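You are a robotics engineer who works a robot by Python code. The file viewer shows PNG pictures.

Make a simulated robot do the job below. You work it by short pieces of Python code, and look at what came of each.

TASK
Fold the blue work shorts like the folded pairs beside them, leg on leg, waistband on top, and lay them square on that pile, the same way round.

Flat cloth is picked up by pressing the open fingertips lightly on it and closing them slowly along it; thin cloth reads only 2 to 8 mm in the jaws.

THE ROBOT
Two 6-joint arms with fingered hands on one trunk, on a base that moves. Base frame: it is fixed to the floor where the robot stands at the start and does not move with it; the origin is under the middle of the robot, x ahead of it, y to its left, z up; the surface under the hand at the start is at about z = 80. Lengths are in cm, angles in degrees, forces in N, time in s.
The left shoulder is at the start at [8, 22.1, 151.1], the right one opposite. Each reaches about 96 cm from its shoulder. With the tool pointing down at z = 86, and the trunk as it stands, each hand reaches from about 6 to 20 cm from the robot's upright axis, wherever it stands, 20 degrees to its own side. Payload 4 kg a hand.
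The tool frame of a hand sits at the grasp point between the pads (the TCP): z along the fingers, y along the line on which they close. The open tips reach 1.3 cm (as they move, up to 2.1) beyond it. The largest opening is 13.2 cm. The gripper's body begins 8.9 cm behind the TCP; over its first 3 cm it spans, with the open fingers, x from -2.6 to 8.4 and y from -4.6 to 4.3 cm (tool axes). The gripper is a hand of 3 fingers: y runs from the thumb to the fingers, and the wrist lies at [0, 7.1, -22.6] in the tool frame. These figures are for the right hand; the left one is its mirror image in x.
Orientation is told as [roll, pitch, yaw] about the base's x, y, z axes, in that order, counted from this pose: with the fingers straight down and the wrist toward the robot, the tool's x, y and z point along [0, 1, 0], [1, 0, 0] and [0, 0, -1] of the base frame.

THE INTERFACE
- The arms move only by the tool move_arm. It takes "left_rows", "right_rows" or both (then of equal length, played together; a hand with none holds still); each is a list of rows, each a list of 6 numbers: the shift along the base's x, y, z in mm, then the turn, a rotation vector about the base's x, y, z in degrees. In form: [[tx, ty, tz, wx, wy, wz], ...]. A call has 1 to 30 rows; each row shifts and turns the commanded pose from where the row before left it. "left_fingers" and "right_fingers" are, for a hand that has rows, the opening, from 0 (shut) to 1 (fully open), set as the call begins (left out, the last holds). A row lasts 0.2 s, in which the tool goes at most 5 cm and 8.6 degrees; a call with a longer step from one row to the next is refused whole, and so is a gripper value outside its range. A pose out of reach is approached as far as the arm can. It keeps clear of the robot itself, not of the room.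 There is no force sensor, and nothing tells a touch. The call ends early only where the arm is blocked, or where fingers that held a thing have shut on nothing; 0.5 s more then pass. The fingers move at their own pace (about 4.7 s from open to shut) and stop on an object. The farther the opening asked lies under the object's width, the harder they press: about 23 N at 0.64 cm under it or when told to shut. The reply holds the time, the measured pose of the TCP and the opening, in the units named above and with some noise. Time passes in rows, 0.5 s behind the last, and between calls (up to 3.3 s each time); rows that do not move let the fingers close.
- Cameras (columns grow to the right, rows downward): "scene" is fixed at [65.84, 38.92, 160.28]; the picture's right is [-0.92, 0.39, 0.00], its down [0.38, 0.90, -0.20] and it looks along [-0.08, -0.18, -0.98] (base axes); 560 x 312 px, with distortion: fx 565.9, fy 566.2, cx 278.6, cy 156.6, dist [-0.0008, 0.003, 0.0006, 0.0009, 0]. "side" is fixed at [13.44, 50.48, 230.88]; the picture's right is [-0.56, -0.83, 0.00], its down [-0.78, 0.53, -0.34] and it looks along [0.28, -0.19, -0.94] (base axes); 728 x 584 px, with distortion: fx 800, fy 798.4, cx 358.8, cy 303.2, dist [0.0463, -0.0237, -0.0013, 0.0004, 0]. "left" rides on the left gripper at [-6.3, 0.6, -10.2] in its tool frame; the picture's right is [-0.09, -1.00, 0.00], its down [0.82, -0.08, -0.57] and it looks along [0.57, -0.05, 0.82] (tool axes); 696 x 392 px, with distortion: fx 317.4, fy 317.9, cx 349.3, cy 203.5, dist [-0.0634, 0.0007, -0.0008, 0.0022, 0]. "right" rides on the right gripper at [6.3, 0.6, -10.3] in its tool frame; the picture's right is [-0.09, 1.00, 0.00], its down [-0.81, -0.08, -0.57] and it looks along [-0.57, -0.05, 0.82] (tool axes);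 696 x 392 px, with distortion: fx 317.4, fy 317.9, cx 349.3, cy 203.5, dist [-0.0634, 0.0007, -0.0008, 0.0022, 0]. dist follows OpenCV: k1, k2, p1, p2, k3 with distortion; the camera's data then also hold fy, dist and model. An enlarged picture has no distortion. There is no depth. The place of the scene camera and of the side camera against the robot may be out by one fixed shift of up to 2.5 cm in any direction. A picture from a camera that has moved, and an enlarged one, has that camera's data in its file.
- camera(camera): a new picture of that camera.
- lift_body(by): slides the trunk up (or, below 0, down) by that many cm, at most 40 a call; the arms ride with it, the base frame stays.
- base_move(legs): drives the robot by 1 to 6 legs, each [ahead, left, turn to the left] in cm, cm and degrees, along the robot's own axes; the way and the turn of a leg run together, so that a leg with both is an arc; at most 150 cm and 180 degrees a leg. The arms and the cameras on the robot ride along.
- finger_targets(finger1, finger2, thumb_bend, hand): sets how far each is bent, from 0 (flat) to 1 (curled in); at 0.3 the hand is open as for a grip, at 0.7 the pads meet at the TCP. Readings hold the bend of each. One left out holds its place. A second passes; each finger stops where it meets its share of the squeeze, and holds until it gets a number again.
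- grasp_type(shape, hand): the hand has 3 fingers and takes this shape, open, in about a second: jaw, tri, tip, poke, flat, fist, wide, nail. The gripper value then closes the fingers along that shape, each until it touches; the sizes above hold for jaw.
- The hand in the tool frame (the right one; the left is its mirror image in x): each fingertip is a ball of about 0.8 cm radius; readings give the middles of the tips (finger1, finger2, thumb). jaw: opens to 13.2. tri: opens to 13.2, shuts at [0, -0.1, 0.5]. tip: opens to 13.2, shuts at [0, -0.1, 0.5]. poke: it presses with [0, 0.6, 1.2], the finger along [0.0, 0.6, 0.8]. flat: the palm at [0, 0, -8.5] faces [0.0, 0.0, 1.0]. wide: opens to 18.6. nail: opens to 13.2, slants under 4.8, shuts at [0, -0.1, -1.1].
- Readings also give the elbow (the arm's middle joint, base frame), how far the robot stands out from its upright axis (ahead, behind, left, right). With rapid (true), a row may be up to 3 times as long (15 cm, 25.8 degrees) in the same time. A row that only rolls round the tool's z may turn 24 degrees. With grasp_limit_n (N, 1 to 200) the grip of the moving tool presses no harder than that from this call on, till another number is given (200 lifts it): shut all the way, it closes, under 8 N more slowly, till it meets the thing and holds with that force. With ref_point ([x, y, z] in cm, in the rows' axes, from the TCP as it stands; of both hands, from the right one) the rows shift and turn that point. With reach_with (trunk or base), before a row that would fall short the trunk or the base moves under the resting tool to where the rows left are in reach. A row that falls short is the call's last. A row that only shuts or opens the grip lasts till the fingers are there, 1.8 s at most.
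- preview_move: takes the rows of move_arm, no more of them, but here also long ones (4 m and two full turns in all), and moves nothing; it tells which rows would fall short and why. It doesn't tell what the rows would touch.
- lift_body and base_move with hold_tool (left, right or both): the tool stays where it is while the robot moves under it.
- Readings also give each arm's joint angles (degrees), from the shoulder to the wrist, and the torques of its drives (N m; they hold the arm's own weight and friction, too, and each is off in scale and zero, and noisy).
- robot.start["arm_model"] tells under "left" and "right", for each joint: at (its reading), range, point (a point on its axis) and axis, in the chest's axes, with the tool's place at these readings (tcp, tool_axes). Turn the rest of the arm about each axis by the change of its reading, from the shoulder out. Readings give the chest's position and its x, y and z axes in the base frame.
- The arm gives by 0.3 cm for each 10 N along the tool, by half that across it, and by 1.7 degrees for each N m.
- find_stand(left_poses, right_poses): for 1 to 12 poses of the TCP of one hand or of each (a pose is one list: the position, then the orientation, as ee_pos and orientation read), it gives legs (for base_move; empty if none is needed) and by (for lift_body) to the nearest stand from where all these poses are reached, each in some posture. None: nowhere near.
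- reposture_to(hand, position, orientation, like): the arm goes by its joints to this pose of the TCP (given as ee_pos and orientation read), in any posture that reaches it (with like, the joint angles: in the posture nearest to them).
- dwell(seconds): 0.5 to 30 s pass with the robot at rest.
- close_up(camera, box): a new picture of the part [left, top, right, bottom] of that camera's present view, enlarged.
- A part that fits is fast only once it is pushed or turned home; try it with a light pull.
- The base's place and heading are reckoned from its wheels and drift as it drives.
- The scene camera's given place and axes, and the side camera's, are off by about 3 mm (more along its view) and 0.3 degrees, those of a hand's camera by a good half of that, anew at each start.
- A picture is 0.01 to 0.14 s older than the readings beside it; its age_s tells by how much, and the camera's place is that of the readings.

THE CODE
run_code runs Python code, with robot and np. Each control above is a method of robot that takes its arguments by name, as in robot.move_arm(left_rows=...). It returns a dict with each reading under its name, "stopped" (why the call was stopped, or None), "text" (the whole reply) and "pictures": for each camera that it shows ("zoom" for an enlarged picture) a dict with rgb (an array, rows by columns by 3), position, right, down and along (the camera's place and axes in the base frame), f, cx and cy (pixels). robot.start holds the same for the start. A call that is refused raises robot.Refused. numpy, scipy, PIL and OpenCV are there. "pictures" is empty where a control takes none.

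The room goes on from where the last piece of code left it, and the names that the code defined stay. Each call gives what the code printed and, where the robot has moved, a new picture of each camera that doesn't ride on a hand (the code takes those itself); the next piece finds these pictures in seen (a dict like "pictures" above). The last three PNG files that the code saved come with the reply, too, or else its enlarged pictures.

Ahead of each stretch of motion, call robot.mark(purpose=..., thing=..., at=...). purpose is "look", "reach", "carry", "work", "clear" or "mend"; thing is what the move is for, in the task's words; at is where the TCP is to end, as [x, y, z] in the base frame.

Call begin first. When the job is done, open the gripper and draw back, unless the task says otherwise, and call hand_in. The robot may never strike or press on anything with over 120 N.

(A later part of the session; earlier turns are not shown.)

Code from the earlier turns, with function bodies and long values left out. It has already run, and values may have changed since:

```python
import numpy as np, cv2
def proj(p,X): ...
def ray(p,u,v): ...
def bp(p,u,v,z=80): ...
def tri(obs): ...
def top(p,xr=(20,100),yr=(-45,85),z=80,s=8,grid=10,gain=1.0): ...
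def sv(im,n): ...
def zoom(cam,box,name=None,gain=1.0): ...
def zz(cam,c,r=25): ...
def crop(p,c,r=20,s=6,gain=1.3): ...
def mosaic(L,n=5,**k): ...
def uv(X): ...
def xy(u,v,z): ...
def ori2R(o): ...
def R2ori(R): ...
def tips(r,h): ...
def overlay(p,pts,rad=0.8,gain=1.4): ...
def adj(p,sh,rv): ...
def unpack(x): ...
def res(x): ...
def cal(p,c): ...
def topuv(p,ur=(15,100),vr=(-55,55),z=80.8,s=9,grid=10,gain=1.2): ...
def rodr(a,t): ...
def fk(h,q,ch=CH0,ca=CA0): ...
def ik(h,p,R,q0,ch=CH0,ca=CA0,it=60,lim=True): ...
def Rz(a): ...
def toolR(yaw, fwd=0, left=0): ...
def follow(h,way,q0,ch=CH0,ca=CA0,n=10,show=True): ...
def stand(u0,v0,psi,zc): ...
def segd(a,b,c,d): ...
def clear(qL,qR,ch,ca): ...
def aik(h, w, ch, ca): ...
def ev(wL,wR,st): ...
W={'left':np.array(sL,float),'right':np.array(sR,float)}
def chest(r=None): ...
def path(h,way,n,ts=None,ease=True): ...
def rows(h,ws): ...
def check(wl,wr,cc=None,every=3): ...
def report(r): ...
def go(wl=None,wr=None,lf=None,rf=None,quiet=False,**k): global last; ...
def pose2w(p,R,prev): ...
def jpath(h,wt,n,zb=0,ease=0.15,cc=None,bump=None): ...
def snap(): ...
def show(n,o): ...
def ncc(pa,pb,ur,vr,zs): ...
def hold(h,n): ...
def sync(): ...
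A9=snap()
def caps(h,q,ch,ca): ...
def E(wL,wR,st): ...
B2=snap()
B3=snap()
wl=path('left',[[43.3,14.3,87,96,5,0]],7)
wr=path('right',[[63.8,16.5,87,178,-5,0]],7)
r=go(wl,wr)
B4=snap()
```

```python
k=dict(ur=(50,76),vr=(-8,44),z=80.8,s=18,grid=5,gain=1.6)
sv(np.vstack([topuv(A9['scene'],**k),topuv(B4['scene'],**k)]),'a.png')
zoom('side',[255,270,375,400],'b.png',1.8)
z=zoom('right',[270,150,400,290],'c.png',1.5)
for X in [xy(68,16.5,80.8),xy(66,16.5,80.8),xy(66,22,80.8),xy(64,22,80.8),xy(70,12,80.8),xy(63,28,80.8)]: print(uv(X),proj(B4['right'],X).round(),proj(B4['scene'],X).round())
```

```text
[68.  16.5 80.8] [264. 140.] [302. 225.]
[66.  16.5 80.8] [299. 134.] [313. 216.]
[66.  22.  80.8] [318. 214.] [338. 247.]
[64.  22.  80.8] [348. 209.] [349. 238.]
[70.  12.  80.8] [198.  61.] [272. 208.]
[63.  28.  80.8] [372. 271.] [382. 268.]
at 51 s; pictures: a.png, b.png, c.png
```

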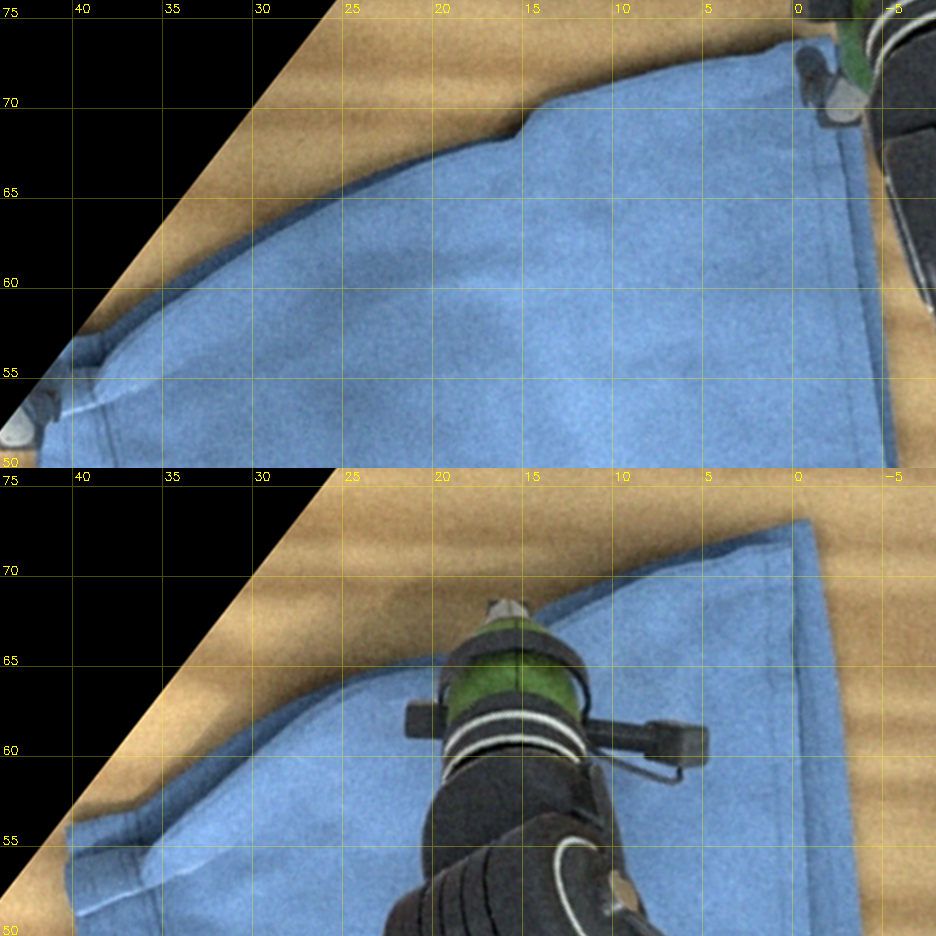

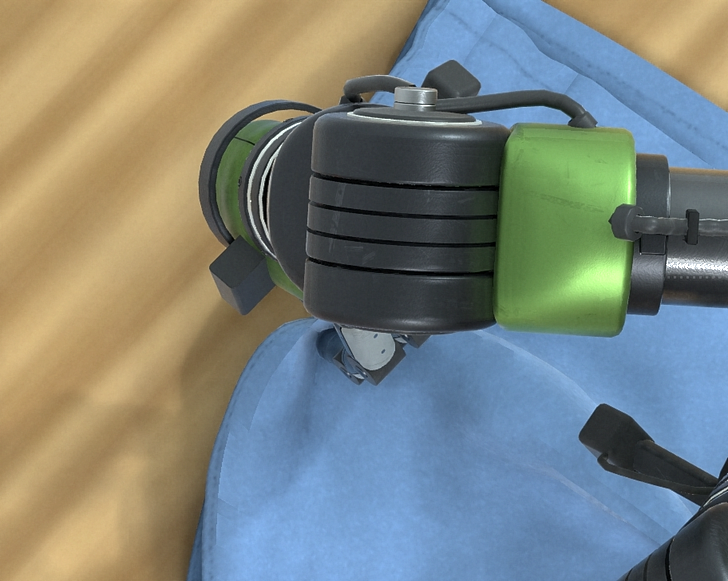

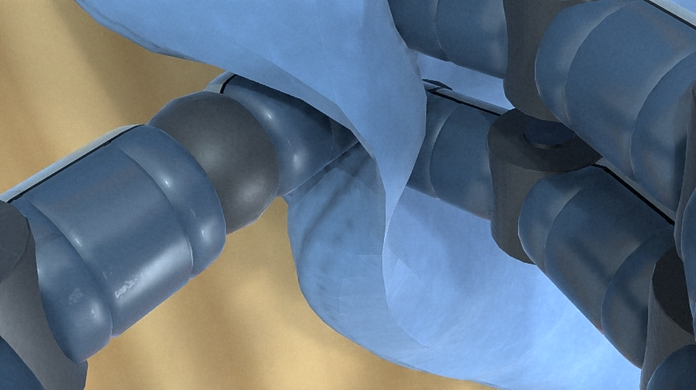

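```python
wl=path('left',[[43.0,19.5,95.5,96,11,-5]],10)
wr=path('right',[[63.6,21.8,95.5,176,-7,0]],10)
check(wl,wr,every=5)
r=go(wl,wr)
if not r['stopped']:
    r=robot.lift_body(by=14); last=r; sync(); report(r); print(W)
print(r['left_fingertips'],r['right_fingertips'])
B5=snap()
sv(np.vstack([B5['left']['rgb'],B5['right']['rgb']]),'a.png')
zoom('side',[210,270,470,500],'b.png',1.6)
```

```text
0 [-10.  -2. 113.  40. -97. 106.] [ -30.   40.   54.  -24.  -68. -136.] [0. 0.] clr 5.5
5 [  -3.   -2.  120.   45. -103.  105.] [ -32.   45.   53.  -24.  -74. -135.] [0. 0.] clr 6.7
9 [   1.   -1.  124.   49. -107.  106.] [ -34.   48.   51.  -24.  -77. -134.] [0. 0.] clr 7.2
left max step 13.2 1.0
right max step 13.3 0.4
every row is in reach
left fingertips at the last pose, as now bent (base frame): [[37.2, 31.4, 95.1], [34.8, 30.8, 94.8], [36.6, 29.6, 95.3]]
right fingertips at the last pose, as now bent (base frame): [[55.1, 36.4, 95.2], [54.9, 38.8, 95.1], [56.4, 37.9, 95.4]]
t 53.7 stopped None chest [0.29, 0.28, 138.75]
left [43.07 19.48 95.47] err [ 0.07 -0.02 -0.03] [-0.3  0.1 -0.1] w 0.04 bend [0.68, 0.68, 0.7] tipz [94.22 93.98 94.4 ] 
   q [1.3, -1.5, 0.0, 125.1, 49.6, -107.3, 106.0] tq [0.2, 11.53, -0.59, 4.84, 0.74, -0.17, 0.41]
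right [63.54 21.75 95.52] err [-0.06 -0.05  0.02] [0.1 0.  0.2] w 0.4 bend [0.71, 0.71, 0.68] tipz [94.32 94.27 94.47] 
   q [-33.8, 47.0, 0.0, 54.3, -23.7, -77.9, -134.5] tq [-1.89, 27.79, -0.86, 8.66, -0.52, 0.58, -0.16]
t 56.2 stopped None chest [0.35, 0.33, 152.7]
left [ 43.07  19.5  109.46] err [0. 0. 0.] [0. 0. 0.] w 0.04 bend [0.68, 0.68, 0.7] tipz [108.21 107.97 108.46] 
   q [1.3, -1.5, 0.0, 125.2, 49.6, -107.4, 106.1] tq [-0.56, 11.69, -0.1, 5.55, 0.8, -0.24, 0.35]
right [ 63.57  21.8  109.44] err [0. 0. 0.] [0. 0. 0.] w 0.4 bend [0.71, 0.71, 0.68] tipz [108.24 108.18 108.39] 
   q [-33.8, 47.1, 0.0, 54.1, -23.8, -78.0, -134.4] tq [-0.98, 27.54, -0.33, 9.16, -0.48, 0.64, -0.07]
{'left': array([ 43.07093995,  19.4957183 , 109.46      ,  95.86783126,
        10.67360087,  -5.14116498]), 'right': array([ 6.35652115e+01,  2.17994838e+01,  1.09440000e+02,  1.76232815e+02,
       -7.01765168e+00, -3.64207967e-02])}
[[-1.21, 1.08, 0.56], [1.23, 1.14, 0.36], [-0.04, -0.38, 0.25]] [[1.18, 0.57, 0.48], [-1.21, 0.42, 0.5], [0.01, -0.87, 0.15]]
at 57 s; pictures: scene, side, a.png, b.png
```

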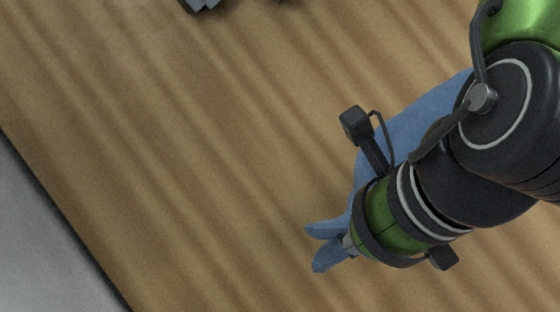

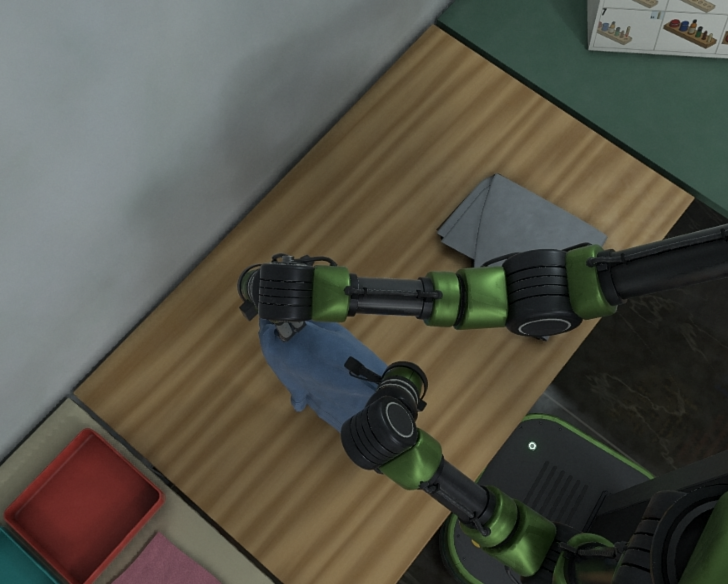

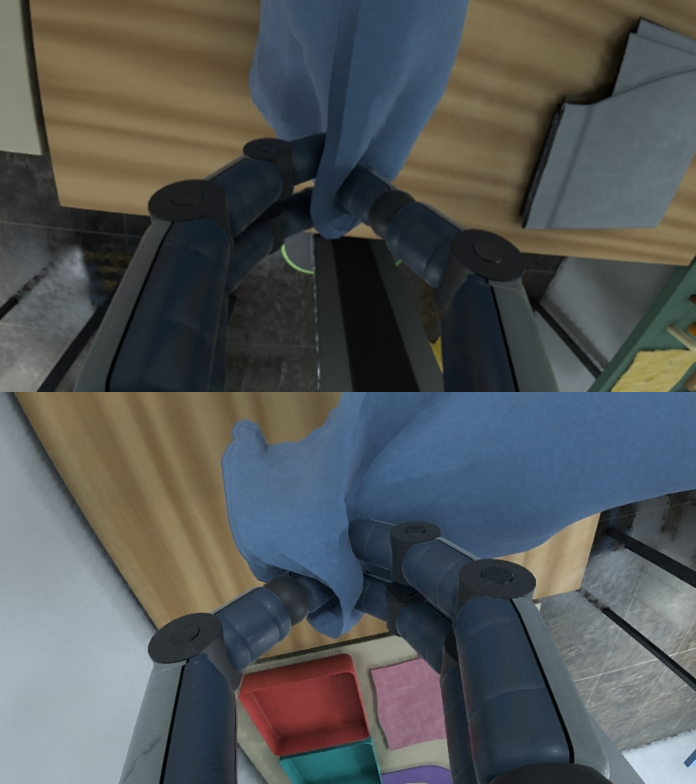

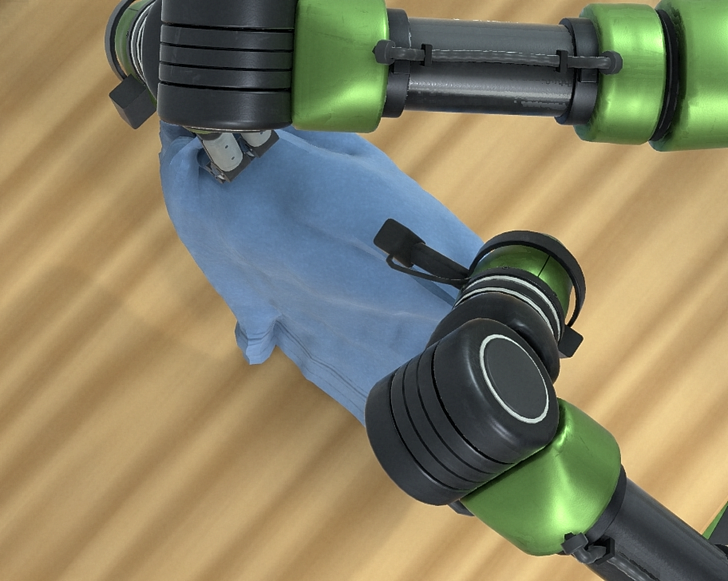

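```python
p=B5['left']
print('bench edge',uv(bp(p,690,268,80)),uv(bp(p,592,390,80)),'leg foot',uv(bp(p,537,303,0)),'leg top',uv(bp(p,597,358,74)))
for n,q in [('waist near',(528,228)),('waist far',(564,103)),('hem1',(630,32)),('hem2',(641,19)),('fold near',(657,229))]: print(n,uv(bp(p,*q,82.1)))
zoom('scene',[280,150,460,290],'a.png',1.6)
zoom('right',[180,0,440,180],'b.png',1.2)
sv(np.hstack([topuv(p,ur=(22,67),vr=(-50,-5),z=82.1,s=12,grid=5,gain=1.5),topuv(B5['side'],ur=(-20,34),vr=(-45,45),z=22,s=6,grid=10,gain=2)[:324].repeat(2,0)[:540]]),'c.png')
```

```text
bench edge [ 23.7  -62.75  80.  ] [-15.58 -60.8   80.  ] leg foot [ -54.92 -124.54    0.  ] leg top [-10.63 -65.02  74.  ]
waist near [ 29.53 -15.41  82.1 ]
waist far [ 48.23 -12.17  82.1 ]
hem1 [ 58.5  -17.66  82.1 ]
hem2 [ 60.32 -18.52  82.1 ]
fold near [ 32.32 -42.19  82.1 ]
at 59 s; pictures: a.png, b.png, c.png
```

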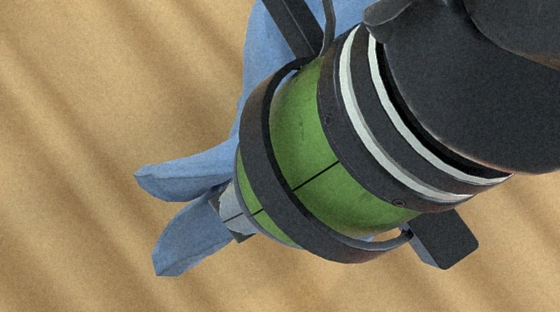

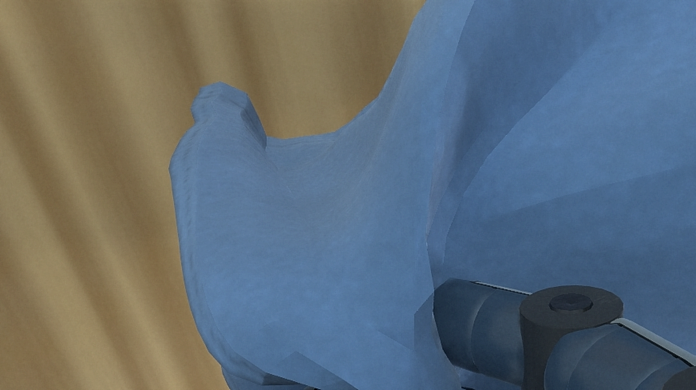

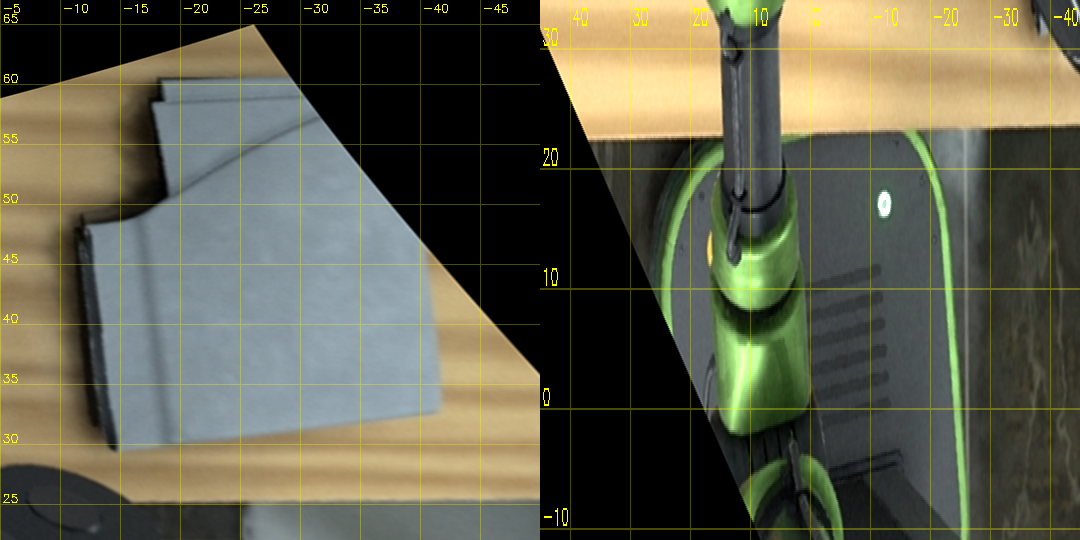

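```python
show('hem corner top leg',[(B5['right'],245,29),(B5['scene'],304,229)])
show('ear',[(B5['left'],251,90),(B5['side'],298,411)])
for st in [(-11,-28.5,8.1,152.7),(-9,-28.5,8.1,152.7)]:
    E([35.6,-37.6,85.2,98,12,0],[56.1,-36.8,85,170,-8,15],st)
    E([35.6,-37.6,85.2,98,14,5],[56.1,-36.8,85,168,-8,22],st)
    E([33.5,-23,97,98,12,0],[54,-21.5,98,172,-8,8],st)
```

```text
hem corner top leg [69.01 17.16 89.97] [0.23 0.23]
ear [ 48.9   27.03 110.17] [4.75 4.75]
[98, 12, 0] [170, -8, 15] (-11, -28.5, 8.1, 152.7) err 0.0 [(7.4, 'wrist', 'fore'), (8.5, 'hand', 'fore')] [-43, 11, 69, 32, -47, 113] [0, 29, 44, 3, -41, -160]
[98, 14, 5] [168, -8, 22] (-11, -28.5, 8.1, 152.7) err 0.0 [(7.3, 'wrist', 'fore'), (8.4, 'hand', 'fore')] [-45, 12, 69, 23, -47, 119] [3, 29, 42, 13, -40, -165]
[98, 12, 0] [172, -8, 8] (-11, -28.5, 8.1, 152.7) err 0.0 [(7.3, 'hand', 'fore'), (8.1, 'wrist', 'fore')] [-25, -4, 106, 34, -75, 110] [-19, 30, 65, -13, -66, -141]
[98, 12, 0] [170, -8, 15] (-9, -28.5, 8.1, 152.7) err 0.0 [(7.0, 'wrist', 'fore'), (8.0, 'hand', 'fore')] [-44, 8, 73, 30, -47, 116] [0, 24, 52, 3, -44, -159]
[98, 14, 5] [168, -8, 22] (-9, -28.5, 8.1, 152.7) err 0.0 [(6.8, 'wrist', 'fore'), (7.8, 'hand', 'fore')] [-47, 9, 72, 22, -47, 121] [2, 24, 51, 12, -43, -163]
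[98, 12, 0] [172, -8, 8] (-9, -28.5, 8.1, 152.7) err 0.0 [(7.3, 'hand', 'fore'), (8.3, 'cam', 'fore')] [-26, -7, 109, 33, -75, 111] [-20, 26, 71, -14, -68, -140]
at 59 s; pictures: none, as the robot has not moved
```

```python
print(last['time_s'],last['robot x, y, heading'],W)
ps=np.radians(last['robot x, y, heading'][2]-15.3); du,dv=-11.0,-28.3
leg=[du*np.cos(ps)+dv*np.sin(ps),-du*np.sin(ps)+dv*np.cos(ps),0]; print(leg)
robot.mark(purpose='carry',thing='blue work shorts to the pile',at=xy(56.1,-36.8,85).round(1).tolist())
r=robot.base_move(legs=[[round(leg[0],1),round(leg[1],1),0]]); last=r; sync(); report(r); print(r['robot x, y, heading'],W)
B6=snap()
sv(np.vstack([B6['left']['rgb'],B6['right']['rgb']]),'a.png')
sv(topuv(B6['left'],ur=(22,67),vr=(-50,0),z=82.1,s=12,grid=5,gain=1.4),'b.png')
```

```text
56.2 [0.03, -0.08, 23.4] {'left': array([ 43.07093995,  19.4957183 , 109.46      ,  95.86783126,
        10.67360087,  -5.14116498]), 'right': array([ 6.35652115e+01,  2.17994838e+01,  1.09440000e+02,  1.76232815e+02,
       -7.01765168e+00, -3.64207967e-02])}
[np.float64(-14.877765098715722), np.float64(-26.46775596206517), 0]
t 61.6 stopped None chest [-2.47, -30.98, 152.7]
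left [ 32.04  -9.79 109.43] err [0. 0. 0.] [0. 0. 0.] w 0.04 bend [0.68, 0.68, 0.7] tipz [108.18 107.94 108.43] 
   q [1.3, -1.6, 0.0, 125.3, 49.6, -107.3, 105.9] tq [-0.86, 10.38, -0.33, 5.94, 0.81, -0.08, 0.34]
right [ 52.53  -7.5  109.46] err [0. 0. 0.] [0. 0. 0.] w 0.4 bend [0.71, 0.71, 0.68] tipz [108.26 108.2  108.41] 
   q [-33.8, 47.2, 0.0, 54.1, -23.7, -78.0, -134.4] tq [-1.36, 27.01, 0.25, 9.54, -0.5, 0.61, -0.08]
[-3.05, -31.16, 23.3] {'left': array([ 32.04179362,  -9.79202029, 109.43      ,  96.07457823,
        10.8903353 ,  -5.08204995]), 'right': array([ 5.25334264e+01, -7.49790040e+00,  1.09460000e+02,  1.76333569e+02,
       -7.01757737e+00, -4.87304603e-02])}
at 62 s; pictures: scene, side, a.png, b.png
```

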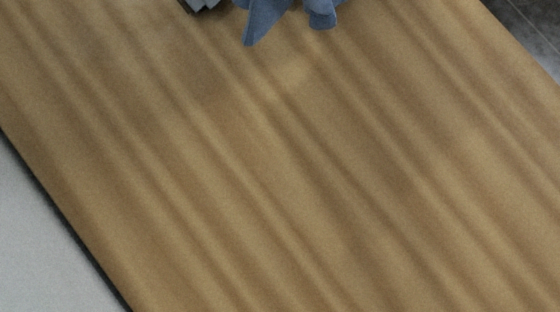

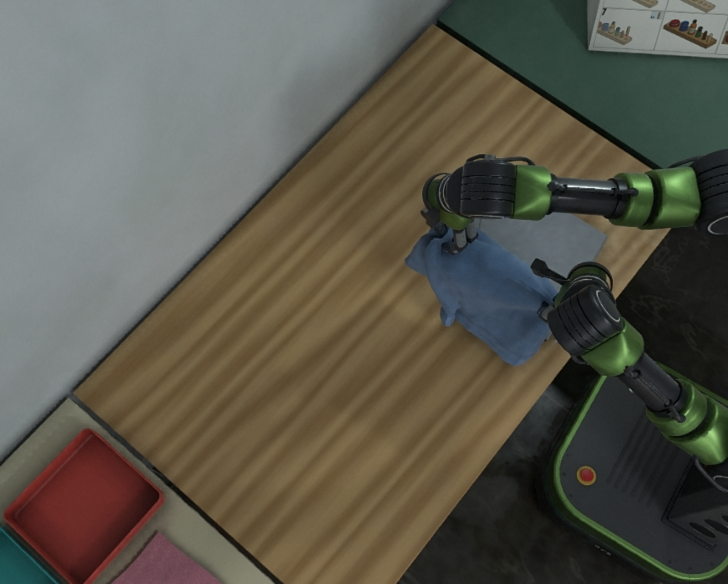

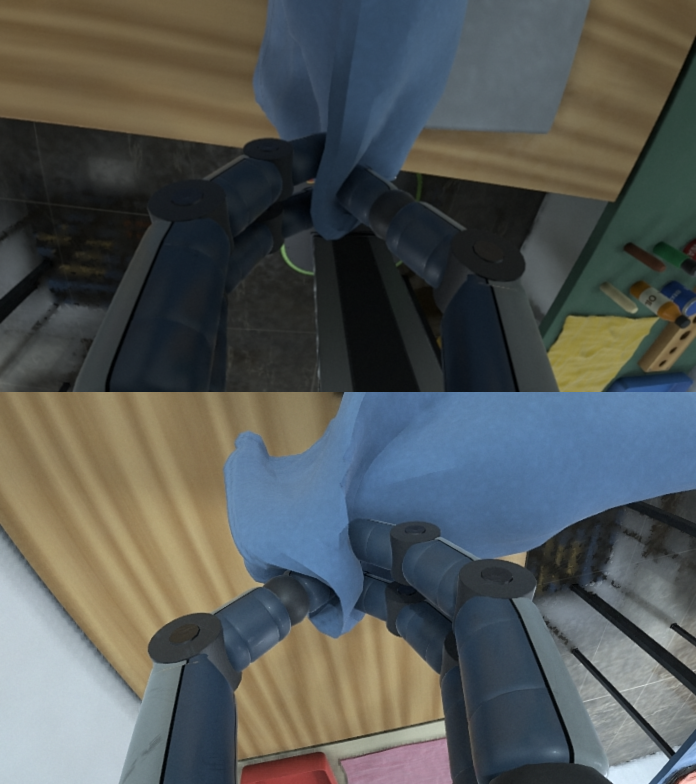

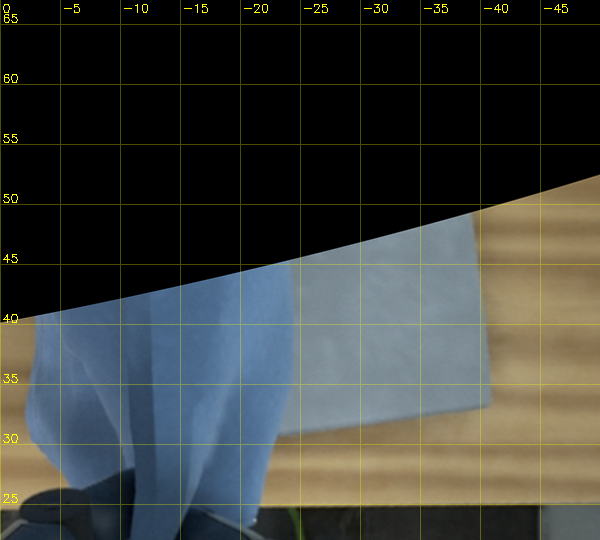

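```python
zoom('side',[390,200,600,380],'a.png',1.6)
zoom('scene',[170,0,370,111],'b.png',1.6)
show('hem corner lower leg',[(B6['scene'],246,45),(B6['side'],405,262)])
show('waist far',[(B6['scene'],328,28),(B6['side'],447,326)])
show('hem corner top leg',[(B6['right'],245,41),(B6['scene'],243,8)])
for z in [83,85,87]: print(z,'waist near',uv(bp(B6['side'],515,366,z)))
show('pile fold near',[(B6['left'],547,132),(B6['side'],606,236)])
```

```text
hem corner lower leg [59.8  -6.56 90.09] [0.06 0.06]
waist far [46.66 -4.24 81.77] [0.03 0.03]
hem corner top leg [ 57.61 -11.16  91.09] [0.66 0.66]
83 waist near [31.55 -6.01 83.  ]
85 waist near [31.49 -5.33 85.  ]
87 waist near [31.43 -4.65 87.  ]
pile fold near [ 33.71 -39.27  83.93] [0.32 0.32]
at 65 s; pictures: a.png, b.png
```

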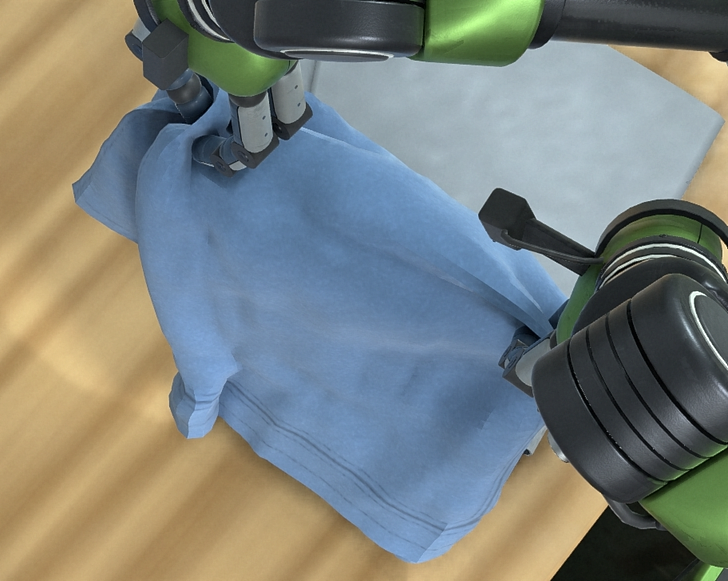

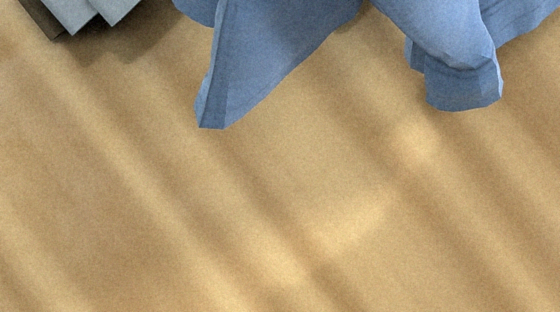

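```python
wl=path('left',[[30.6,-12.8,106,97,11,-4],[31.0,-16.0,101.8,97,11,-3],[33.0,-25.5,93.6,98,12,0],[35.2,-34.8,86.6,98,13,3]],24,ts=[0.16,0.32,0.66,1])
wr=path('right',[[51.1,-10.6,106.4,175,-7,1],[51.5,-13.9,102.4,174,-7,3],[53.5,-24.0,94.0,172,-8,10],[55.7,-33.9,86.6,170,-8,17]],24,ts=[0.16,0.32,0.66,1])
print(np.linalg.norm(wl[:,:3]-wr[:,:3],axis=1).round(1)[::4])
check(wl,wr,every=6)
pv=robot.preview_move(left_rows=rows('left',wl),right_rows=rows('right',wr))['text']
assert 'every row is in reach' in pv
r=go(wl,wr)
B7=snap()
sv(np.vstack([B7['left']['rgb'],B7['right']['rgb']]),'a.png')
PILE=np.array([[30,-14.9],[33.7,-40.4],[60,-37.8],[61.2,-33],[61,-18.7],[51,-19],[48.5,-12.2]])
def pileov(im,ur,vr,s):
    q=np.array([[(vr[1]-v)*s,(ur[1]-u)*s] for u,v in PILE]).round().astype(np.int32)
    cv2.polylines(im,[q],True,(255,60,60),1); return im
def pv_(p,z=83,gain=1.5): return pileov(topuv(p,ur=(20,72),vr=(-50,3),z=z,s=14,grid=5,gain=gain),(20,72),(-50,3),14)
sv(pv_(B7['side']),'b.png')
```

```text
[20.6 20.6 20.6 20.6 20.5 20.5]
0 [   1.   -2.  125.   49. -106.  106.] [ -34.   47.   54.  -24.  -77. -134.] [0. 0.] clr 7.1
6 [ -7.  -7. 121.  44. -95. 104.] [ -31.   38.   62.  -22.  -76. -134.] [0. 0.] clr 7.4
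12 [-23.  -6. 107.  36. -75. 107.] [ -21.   29.   63.  -15.  -64. -139.] [0. 0.] clr 7.9
18 [-35.   1.  89.  30. -60. 112.] [ -10.   26.   56.   -4.  -51. -148.] [0. 0.] clr 7.7
23 [-40.   7.  77.  28. -52. 114.] [  -4.   28.   48.    3.  -43. -156.] [0. 0.] clr 7.4
left max step 21.7 0.6
right max step 22.8 1.3
every row is in reach
left fingertips at the last pose, as now bent (base frame): [[43.9, -23.0, 86.4], [41.6, -23.7, 86.0], [43.3, -24.8, 86.3]]
right fingertips at the last pose, as now bent (base frame): [[61.9, -19.3, 86.0], [62.0, -16.9, 86.6], [63.5, -18.0, 86.4]]
t 70.5 stopped None chest [-2.45, -31.25, 152.7]
left [ 35.13 -34.95  86.65] err [-0.07 -0.15  0.05] [-0.2  0.  -0.1] w 0.02 bend [0.68, 0.68, 0.7] tipz [85.47 85.24 85.61] 
   q [-40.8, 6.4, 0.0, 78.1, 27.5, -52.2, 114.7] tq [-0.56, 15.37, -0.33, 5.76, 0.63, 0.39, 0.32]
right [ 55.62 -34.12  86.66] err [-0.08 -0.22  0.06] [-0.1  0.   0.1] w 0.4 bend [0.71, 0.72, 0.68] tipz [85.2  85.78 85.56] 
   q [-3.5, 26.6, 0.0, 50.5, 2.6, -44.4, -155.7] tq [0.25, 20.95, 0.0, 7.6, -0.16, 0.81, -0.09]
at 71 s; pictures: scene, side, a.png, b.png
```

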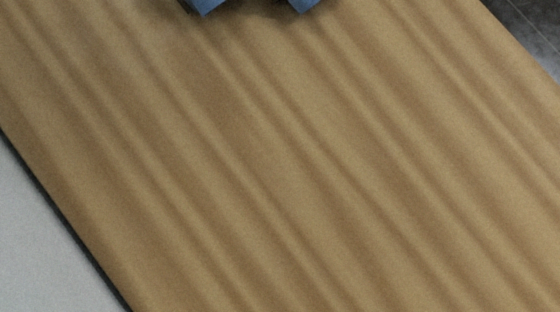

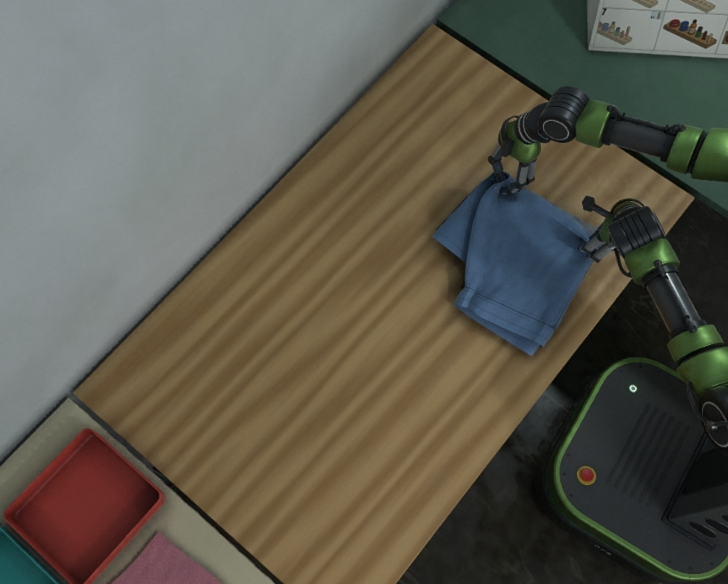

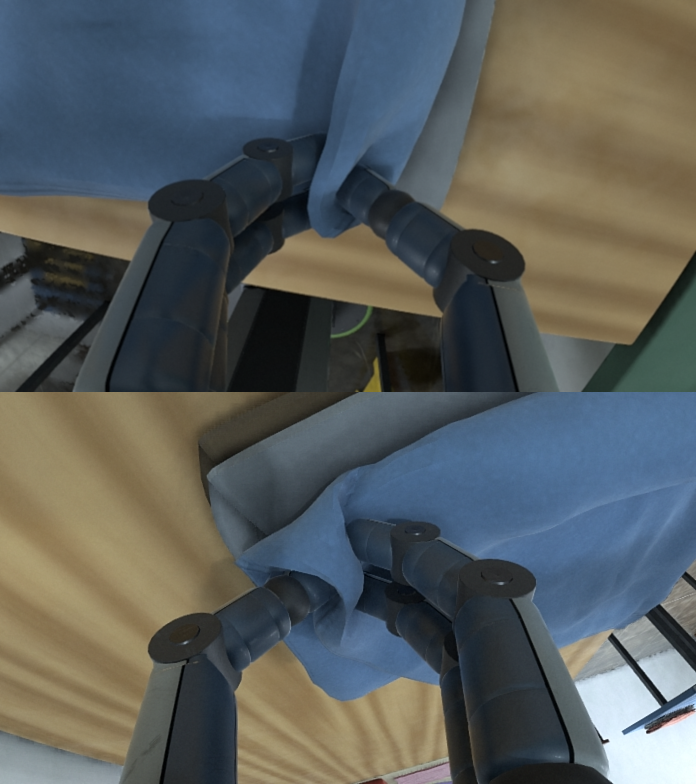

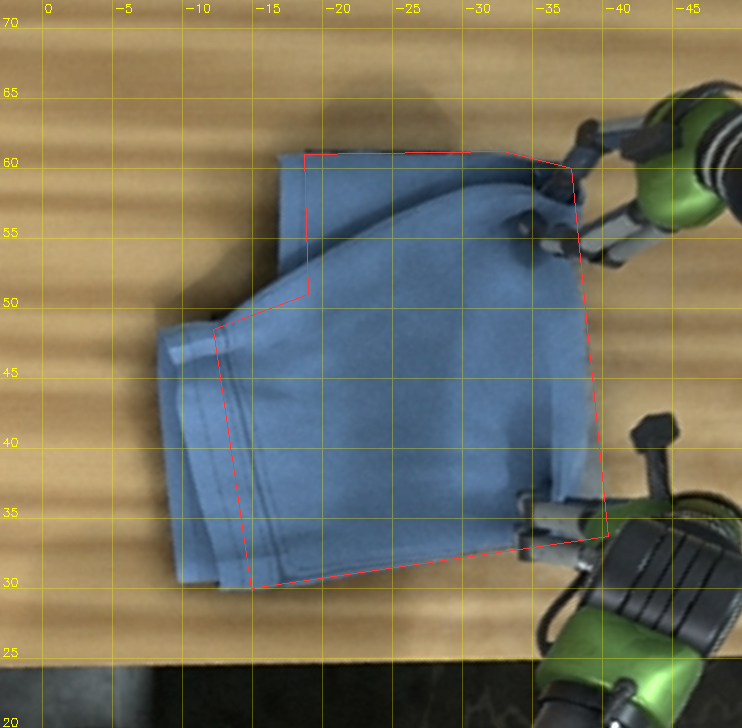

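```python
wl=path('left',[[35.7,-38.1,85.4,98,12,6]],6)
wr=path('right',[[56.1,-37.4,85.1,170,-8,17]],6)
check(wl,wr,every=6)
r=go(wl,wr)
B8=snap()
sv(np.vstack([B8['left']['rgb'],B8['right']['rgb']]),'a.png')
sv(pv_(B8['side']),'b.png')
```

```text
0 [-41.   7.  76.  27. -52. 115.] [  -3.   28.   47.    3.  -43. -156.] [0. 0.] clr 7.3
5 [-44.  13.  68.  23. -50. 119.] [   0.   29.   43.    6.  -40. -161.] [0. 0.] clr 5.9
left max step 7.6 0.7
right max step 8.2 0.0
every row is in reach
left fingertips at the last pose, as now bent (base frame): [[45.3, -26.0, 85.1], [43.0, -26.8, 84.9], [44.7, -27.8, 85.1]]
right fingertips at the last pose, as now bent (base frame): [[63.3, -22.6, 84.5], [63.3, -20.2, 85.1], [64.8, -21.3, 84.9]]
t 72.2 stopped None chest [-2.46, -31.27, 152.7]
left [ 35.62 -38.28  85.49] err [-0.08 -0.18  0.09] [-0.   0.1 -0.1] w 0.02 bend [0.68, 0.68, 0.7] tipz [84.36 84.16 84.43] 
   q [-45.1, 12.4, 0.0, 69.1, 22.9, -50.0, 119.8] tq [-0.82, 18.88, -0.7, 5.17, 0.61, 0.31, 0.37]
right [ 56.03 -37.61  85.18] err [-0.07 -0.21  0.08] [-0.2 -0.   0.1] w 0.4 bend [0.71, 0.72, 0.68] tipz [83.72 84.3  84.08] 
   q [0.4, 27.5, 0.0, 46.2, 5.9, -41.5, -161.4] tq [-1.31, 19.9, 0.14, 7.94, -0.16, 0.74, -0.14]
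at 72 s; pictures: scene, side, a.png, b.png
```

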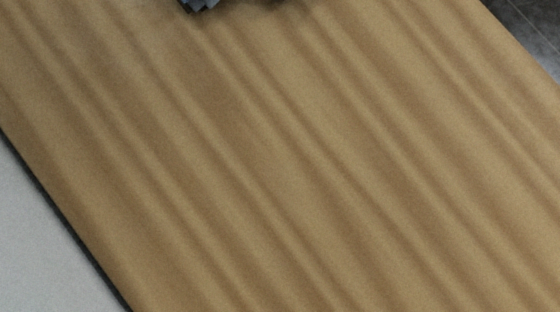

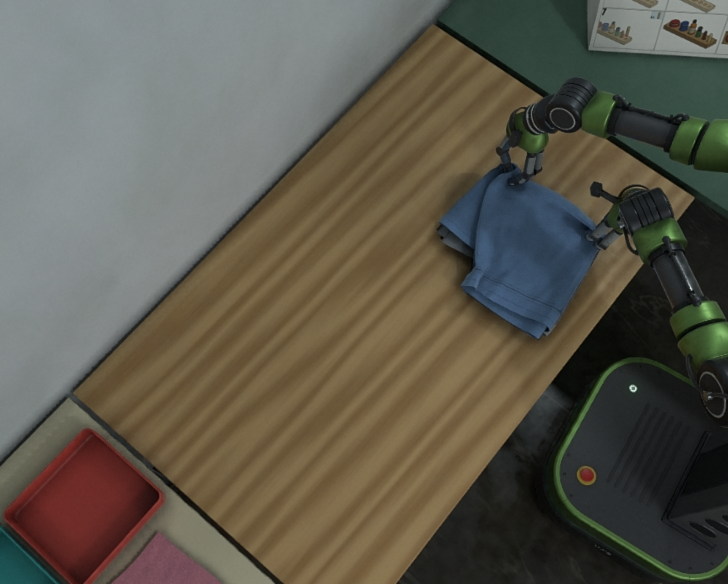

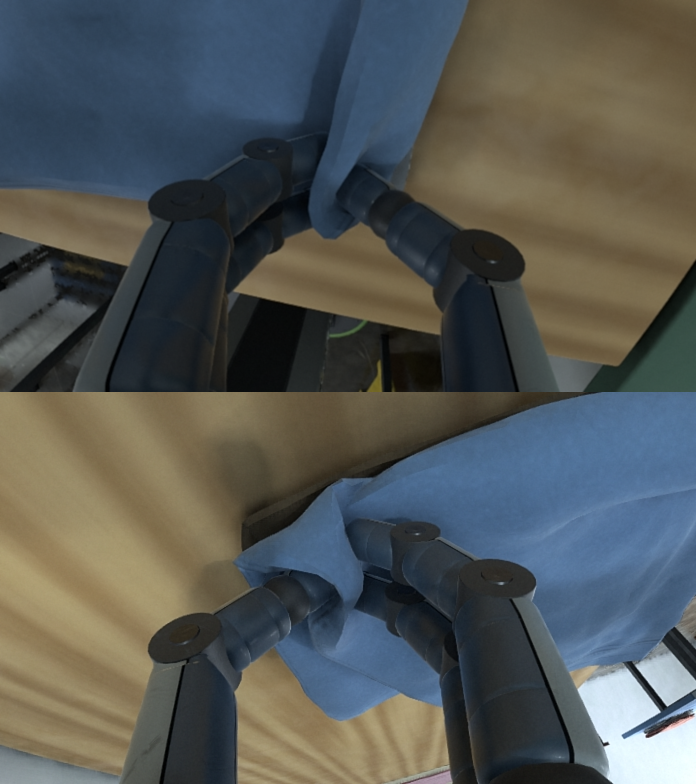

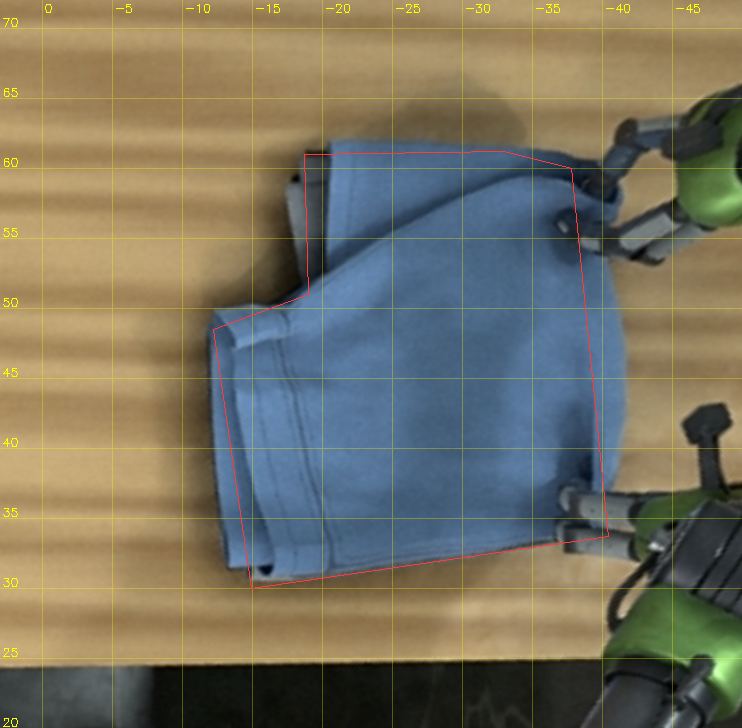

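```python
wl=path('left',[[35.8,-39.4,85.9,98,12,6],[36.2,-43.5,87.2,98,12,4],[35.5,-44,94,98,12,0]],15,ts=[0.27,0.66,1])
wr=path('right',[[57.7,-37.7,85.4,170,-5,16],[63,-38.3,86.4,168,4,12],[64,-39.5,93.5,166,6,10]],15,ts=[0.27,0.66,1])
check(wl,wr,every=4)
pv=robot.preview_move(left_rows=rows('left',wl),right_rows=rows('right',wr))['text']
assert 'every row is in reach' in pv
robot.mark(purpose='clear',thing='let go of the blue work shorts on the pile',at=xy(64,-39.5,93.5).round(1).tolist())
r=go(wl,wr,lf=0.42,rf=0.42)
B9=snap()
sv(np.vstack([B9['left']['rgb'],B9['right']['rgb']]),'a.png')
sv(pv_(B9['side'],z=84),'b.png')
zoom('side',[420,150,630,350],'c.png',1.6)
```

```text
0 [-45.  13.  68.  23. -50. 119.] [   0.   29.   43.    6.  -40. -161.] [0. 0.] clr 5.8
4 [-46.  14.  67.  23. -50. 121.] [  -0.   30.   42.    3.  -37. -159.] [0. 0.] clr 4.8
8 [-48.  18.  64.  23. -48. 123.] [  -1.   36.   32.  -11.  -26. -146.] [0. 0.] clr 3.5
12 [-48.  15.  74.  23. -54. 126.] [  -1.   31.   48.  -13.  -36. -145.] [0. 0.] clr 0.8
14 [-48.  14.  80.  23. -57. 127.] [  -1.   30.   55.  -13.  -42. -146.] [0. 0.] clr 0.2
left max step 13.6 0.8
right max step 14.9 2.7
left hand would fall short: row 12, 13, 14, 15 (row 12: the arm would meet the other arm; short by 0.4 cm and 0.0 degrees; the last pose is in reach with the trunk moved by 5.0 cm; with reach_with the robot looks for a place from which the rows are in reach)
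left fingertips at the last pose, as now bent (base frame): [[46.6, -31.8, 93.6], [44.3, -32.6, 93.4], [46.0, -33.6, 93.8]]
right fingertips at the last pose, as now bent (base frame): [[71.5, -22.4, 92.8], [71.7, -20.1, 93.3], [73.0, -21.3, 93.5]]
Traceback (most recent call last):
  File "code45", line 6, in <module>
    assert 'every row is in reach' in pv
           ^^^^^^^^^^^^^^^^^^^^^^^^^^^^^
AssertionError
at 72 s; pictures: scene, side
```

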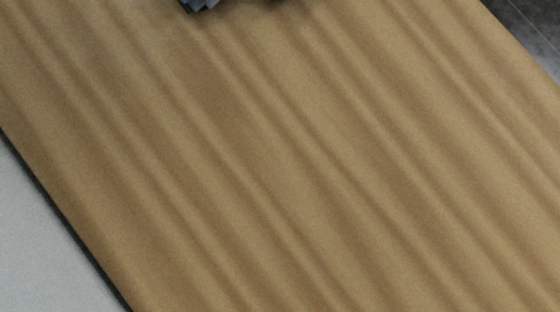

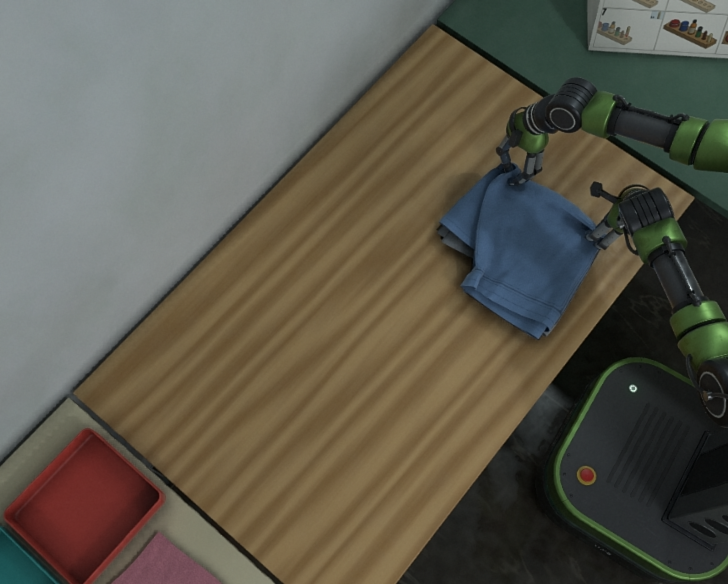

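```python
wl=path('left',[[35.8,-39.4,85.9,98,12,3],[36.2,-43.3,87.3,98,12,-4],[36,-42,93.5,100,12,-12]],15,ts=[0.27,0.66,1])
wr=path('right',[[57.7,-37.7,85.4,170,-5,16],[63,-38.5,86.4,168,4,15],[63,-41.5,93.5,164,5,16]],15,ts=[0.27,0.66,1])
check(wl,wr,every=4)
pv=robot.preview_move(left_rows=rows('left',wl),right_rows=rows('right',wr))['text']
assert 'every row is in reach' in pv
robot.mark(purpose='clear',thing='let go of the blue work shorts on the pile',at=xy(63,-41.5,93.5).round(1).tolist())
r=go(wl,wr,lf=0.42,rf=0.42)
B9=snap()
sv(np.vstack([B9['left']['rgb'],B9['right']['rgb']]),'a.png')
sv(pv_(B9['side'],z=84),'b.png')
zoom('side',[420,150,630,350],'c.png',1.6)
```

```text
0 [-44.  13.  68.  24. -50. 119.] [   0.   29.   43.    6.  -40. -161.] [0. 0.] clr 5.9
4 [-45.  13.  68.  27. -48. 118.] [  -0.   30.   42.    3.  -37. -159.] [0. 0.] clr 5.8
8 [-46.  15.  67.  33. -45. 115.] [   0.   36.   32.   -5.  -25. -150.] [0. 0.] clr 6.0
12 [-43.  10.  78.  38. -49. 116.] [   2.   29.   51.   -4.  -37. -150.] [0. 0.] clr 7.0
14 [-41.   8.  83.  40. -51. 117.] [   3.   28.   58.   -3.  -43. -151.] [0. 0.] clr 7.6
left max step 12.4 1.8
right max step 16.1 2.6
every row is in reach
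left fingertips at the last pose, as now bent (base frame): [[46.6, -29.9, 92.8], [44.3, -30.7, 92.7], [46.0, -31.6, 93.4]]
right fingertips at the last pose, as now bent (base frame): [[71.0, -24.5, 92.7], [71.3, -22.2, 93.4], [72.6, -23.5, 93.5]]
t 76.5 stopped None chest [-2.43, -31.3, 152.7]
left [ 35.95 -42.23  93.53] err [-0.05 -0.23  0.03] [ 0.1  0.2 -0.1] w 5.57 bend [0.53, 0.53, 0.53] tipz [91.63 91.18 93.26] 
   q [-42.2, 8.3, 0.0, 83.7, 38.9, -50.8, 117.9] tq [0.04, 18.7, -0.9, 5.45, 0.45, 0.42, 0.23]
right [ 62.91 -41.57  93.52] err [-0.09 -0.07  0.02] [-0.   0.3 -0.2] w 5.62 bend [0.53, 0.53, 0.53] tipz [91.93 92.66 92.39] 
   q [3.3, 26.6, 0.0, 60.5, -2.7, -44.2, -151.0] tq [-1.67, 20.16, -0.23, 8.33, 0.05, 0.62, -0.01]
at 76 s; pictures: scene, side, a.png, b.png, c.png
```

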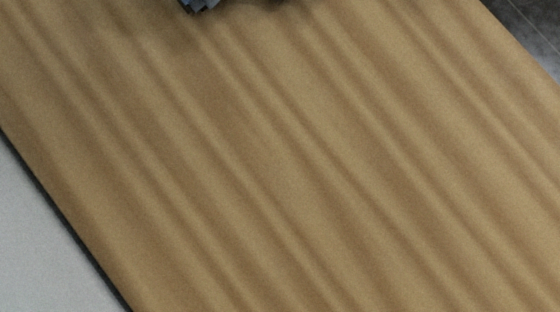

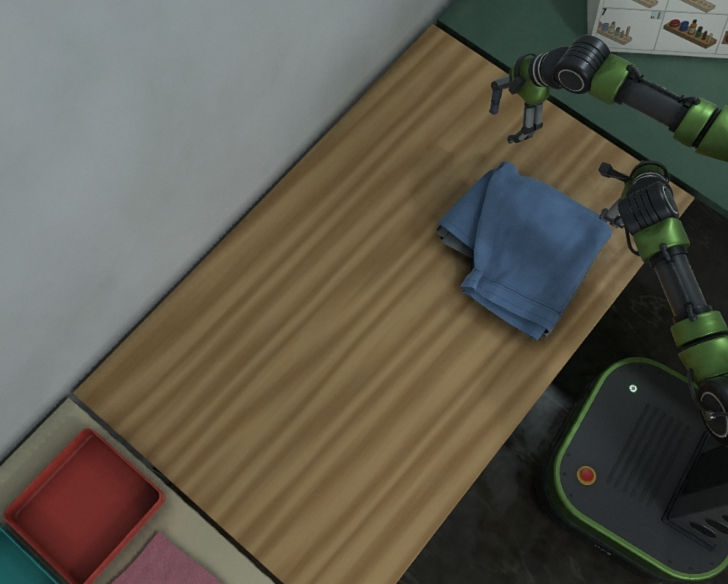

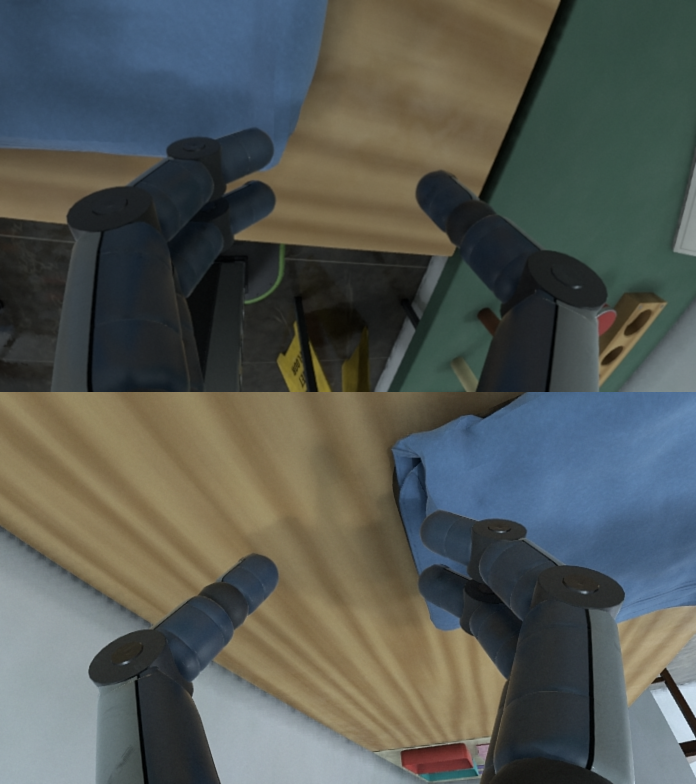

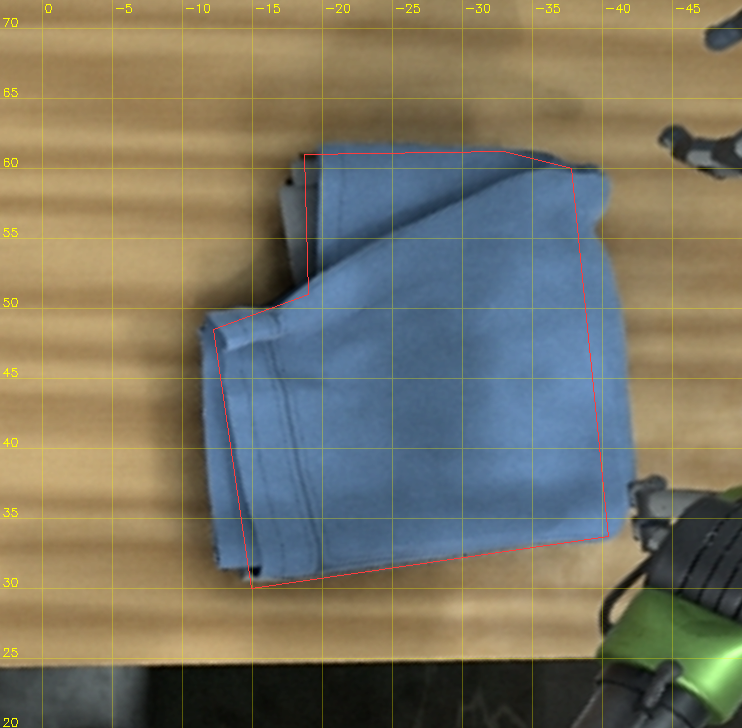

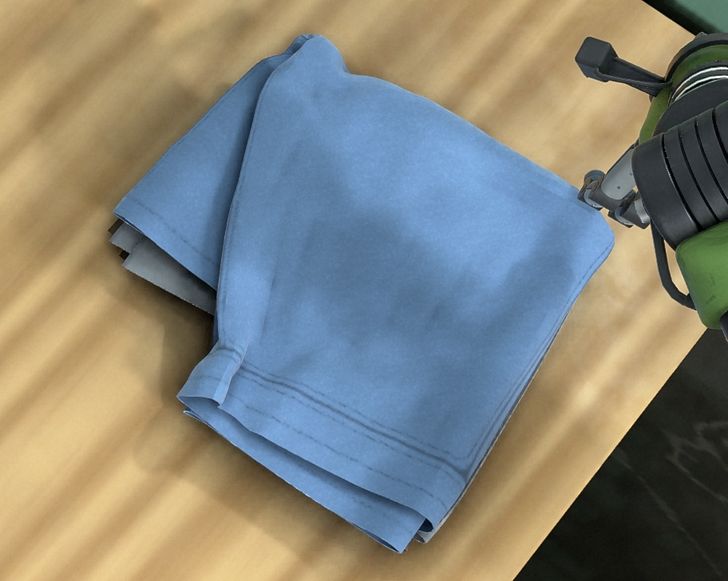

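```python
zoom('side',[450,258,510,312],'a.png',1.7)
zoom('right',[360,0,560,130],'b.png',1.2)
zoom('scene',[170,0,330,50],'c.png',1.8)
show('fold far corner',[(B9['right'],393,55),(B9['side'],506,162)])
show('hem corner',[(B9['right'],430,237),(B9['side'],437,223)])
```

```text
fold far corner [ 60.03 -40.4   83.16] [0.25 0.25]
hem corner [ 61.93 -19.76  83.6 ] [0.1 0.1]
at 76 s; pictures: a.png, b.png, c.png
```

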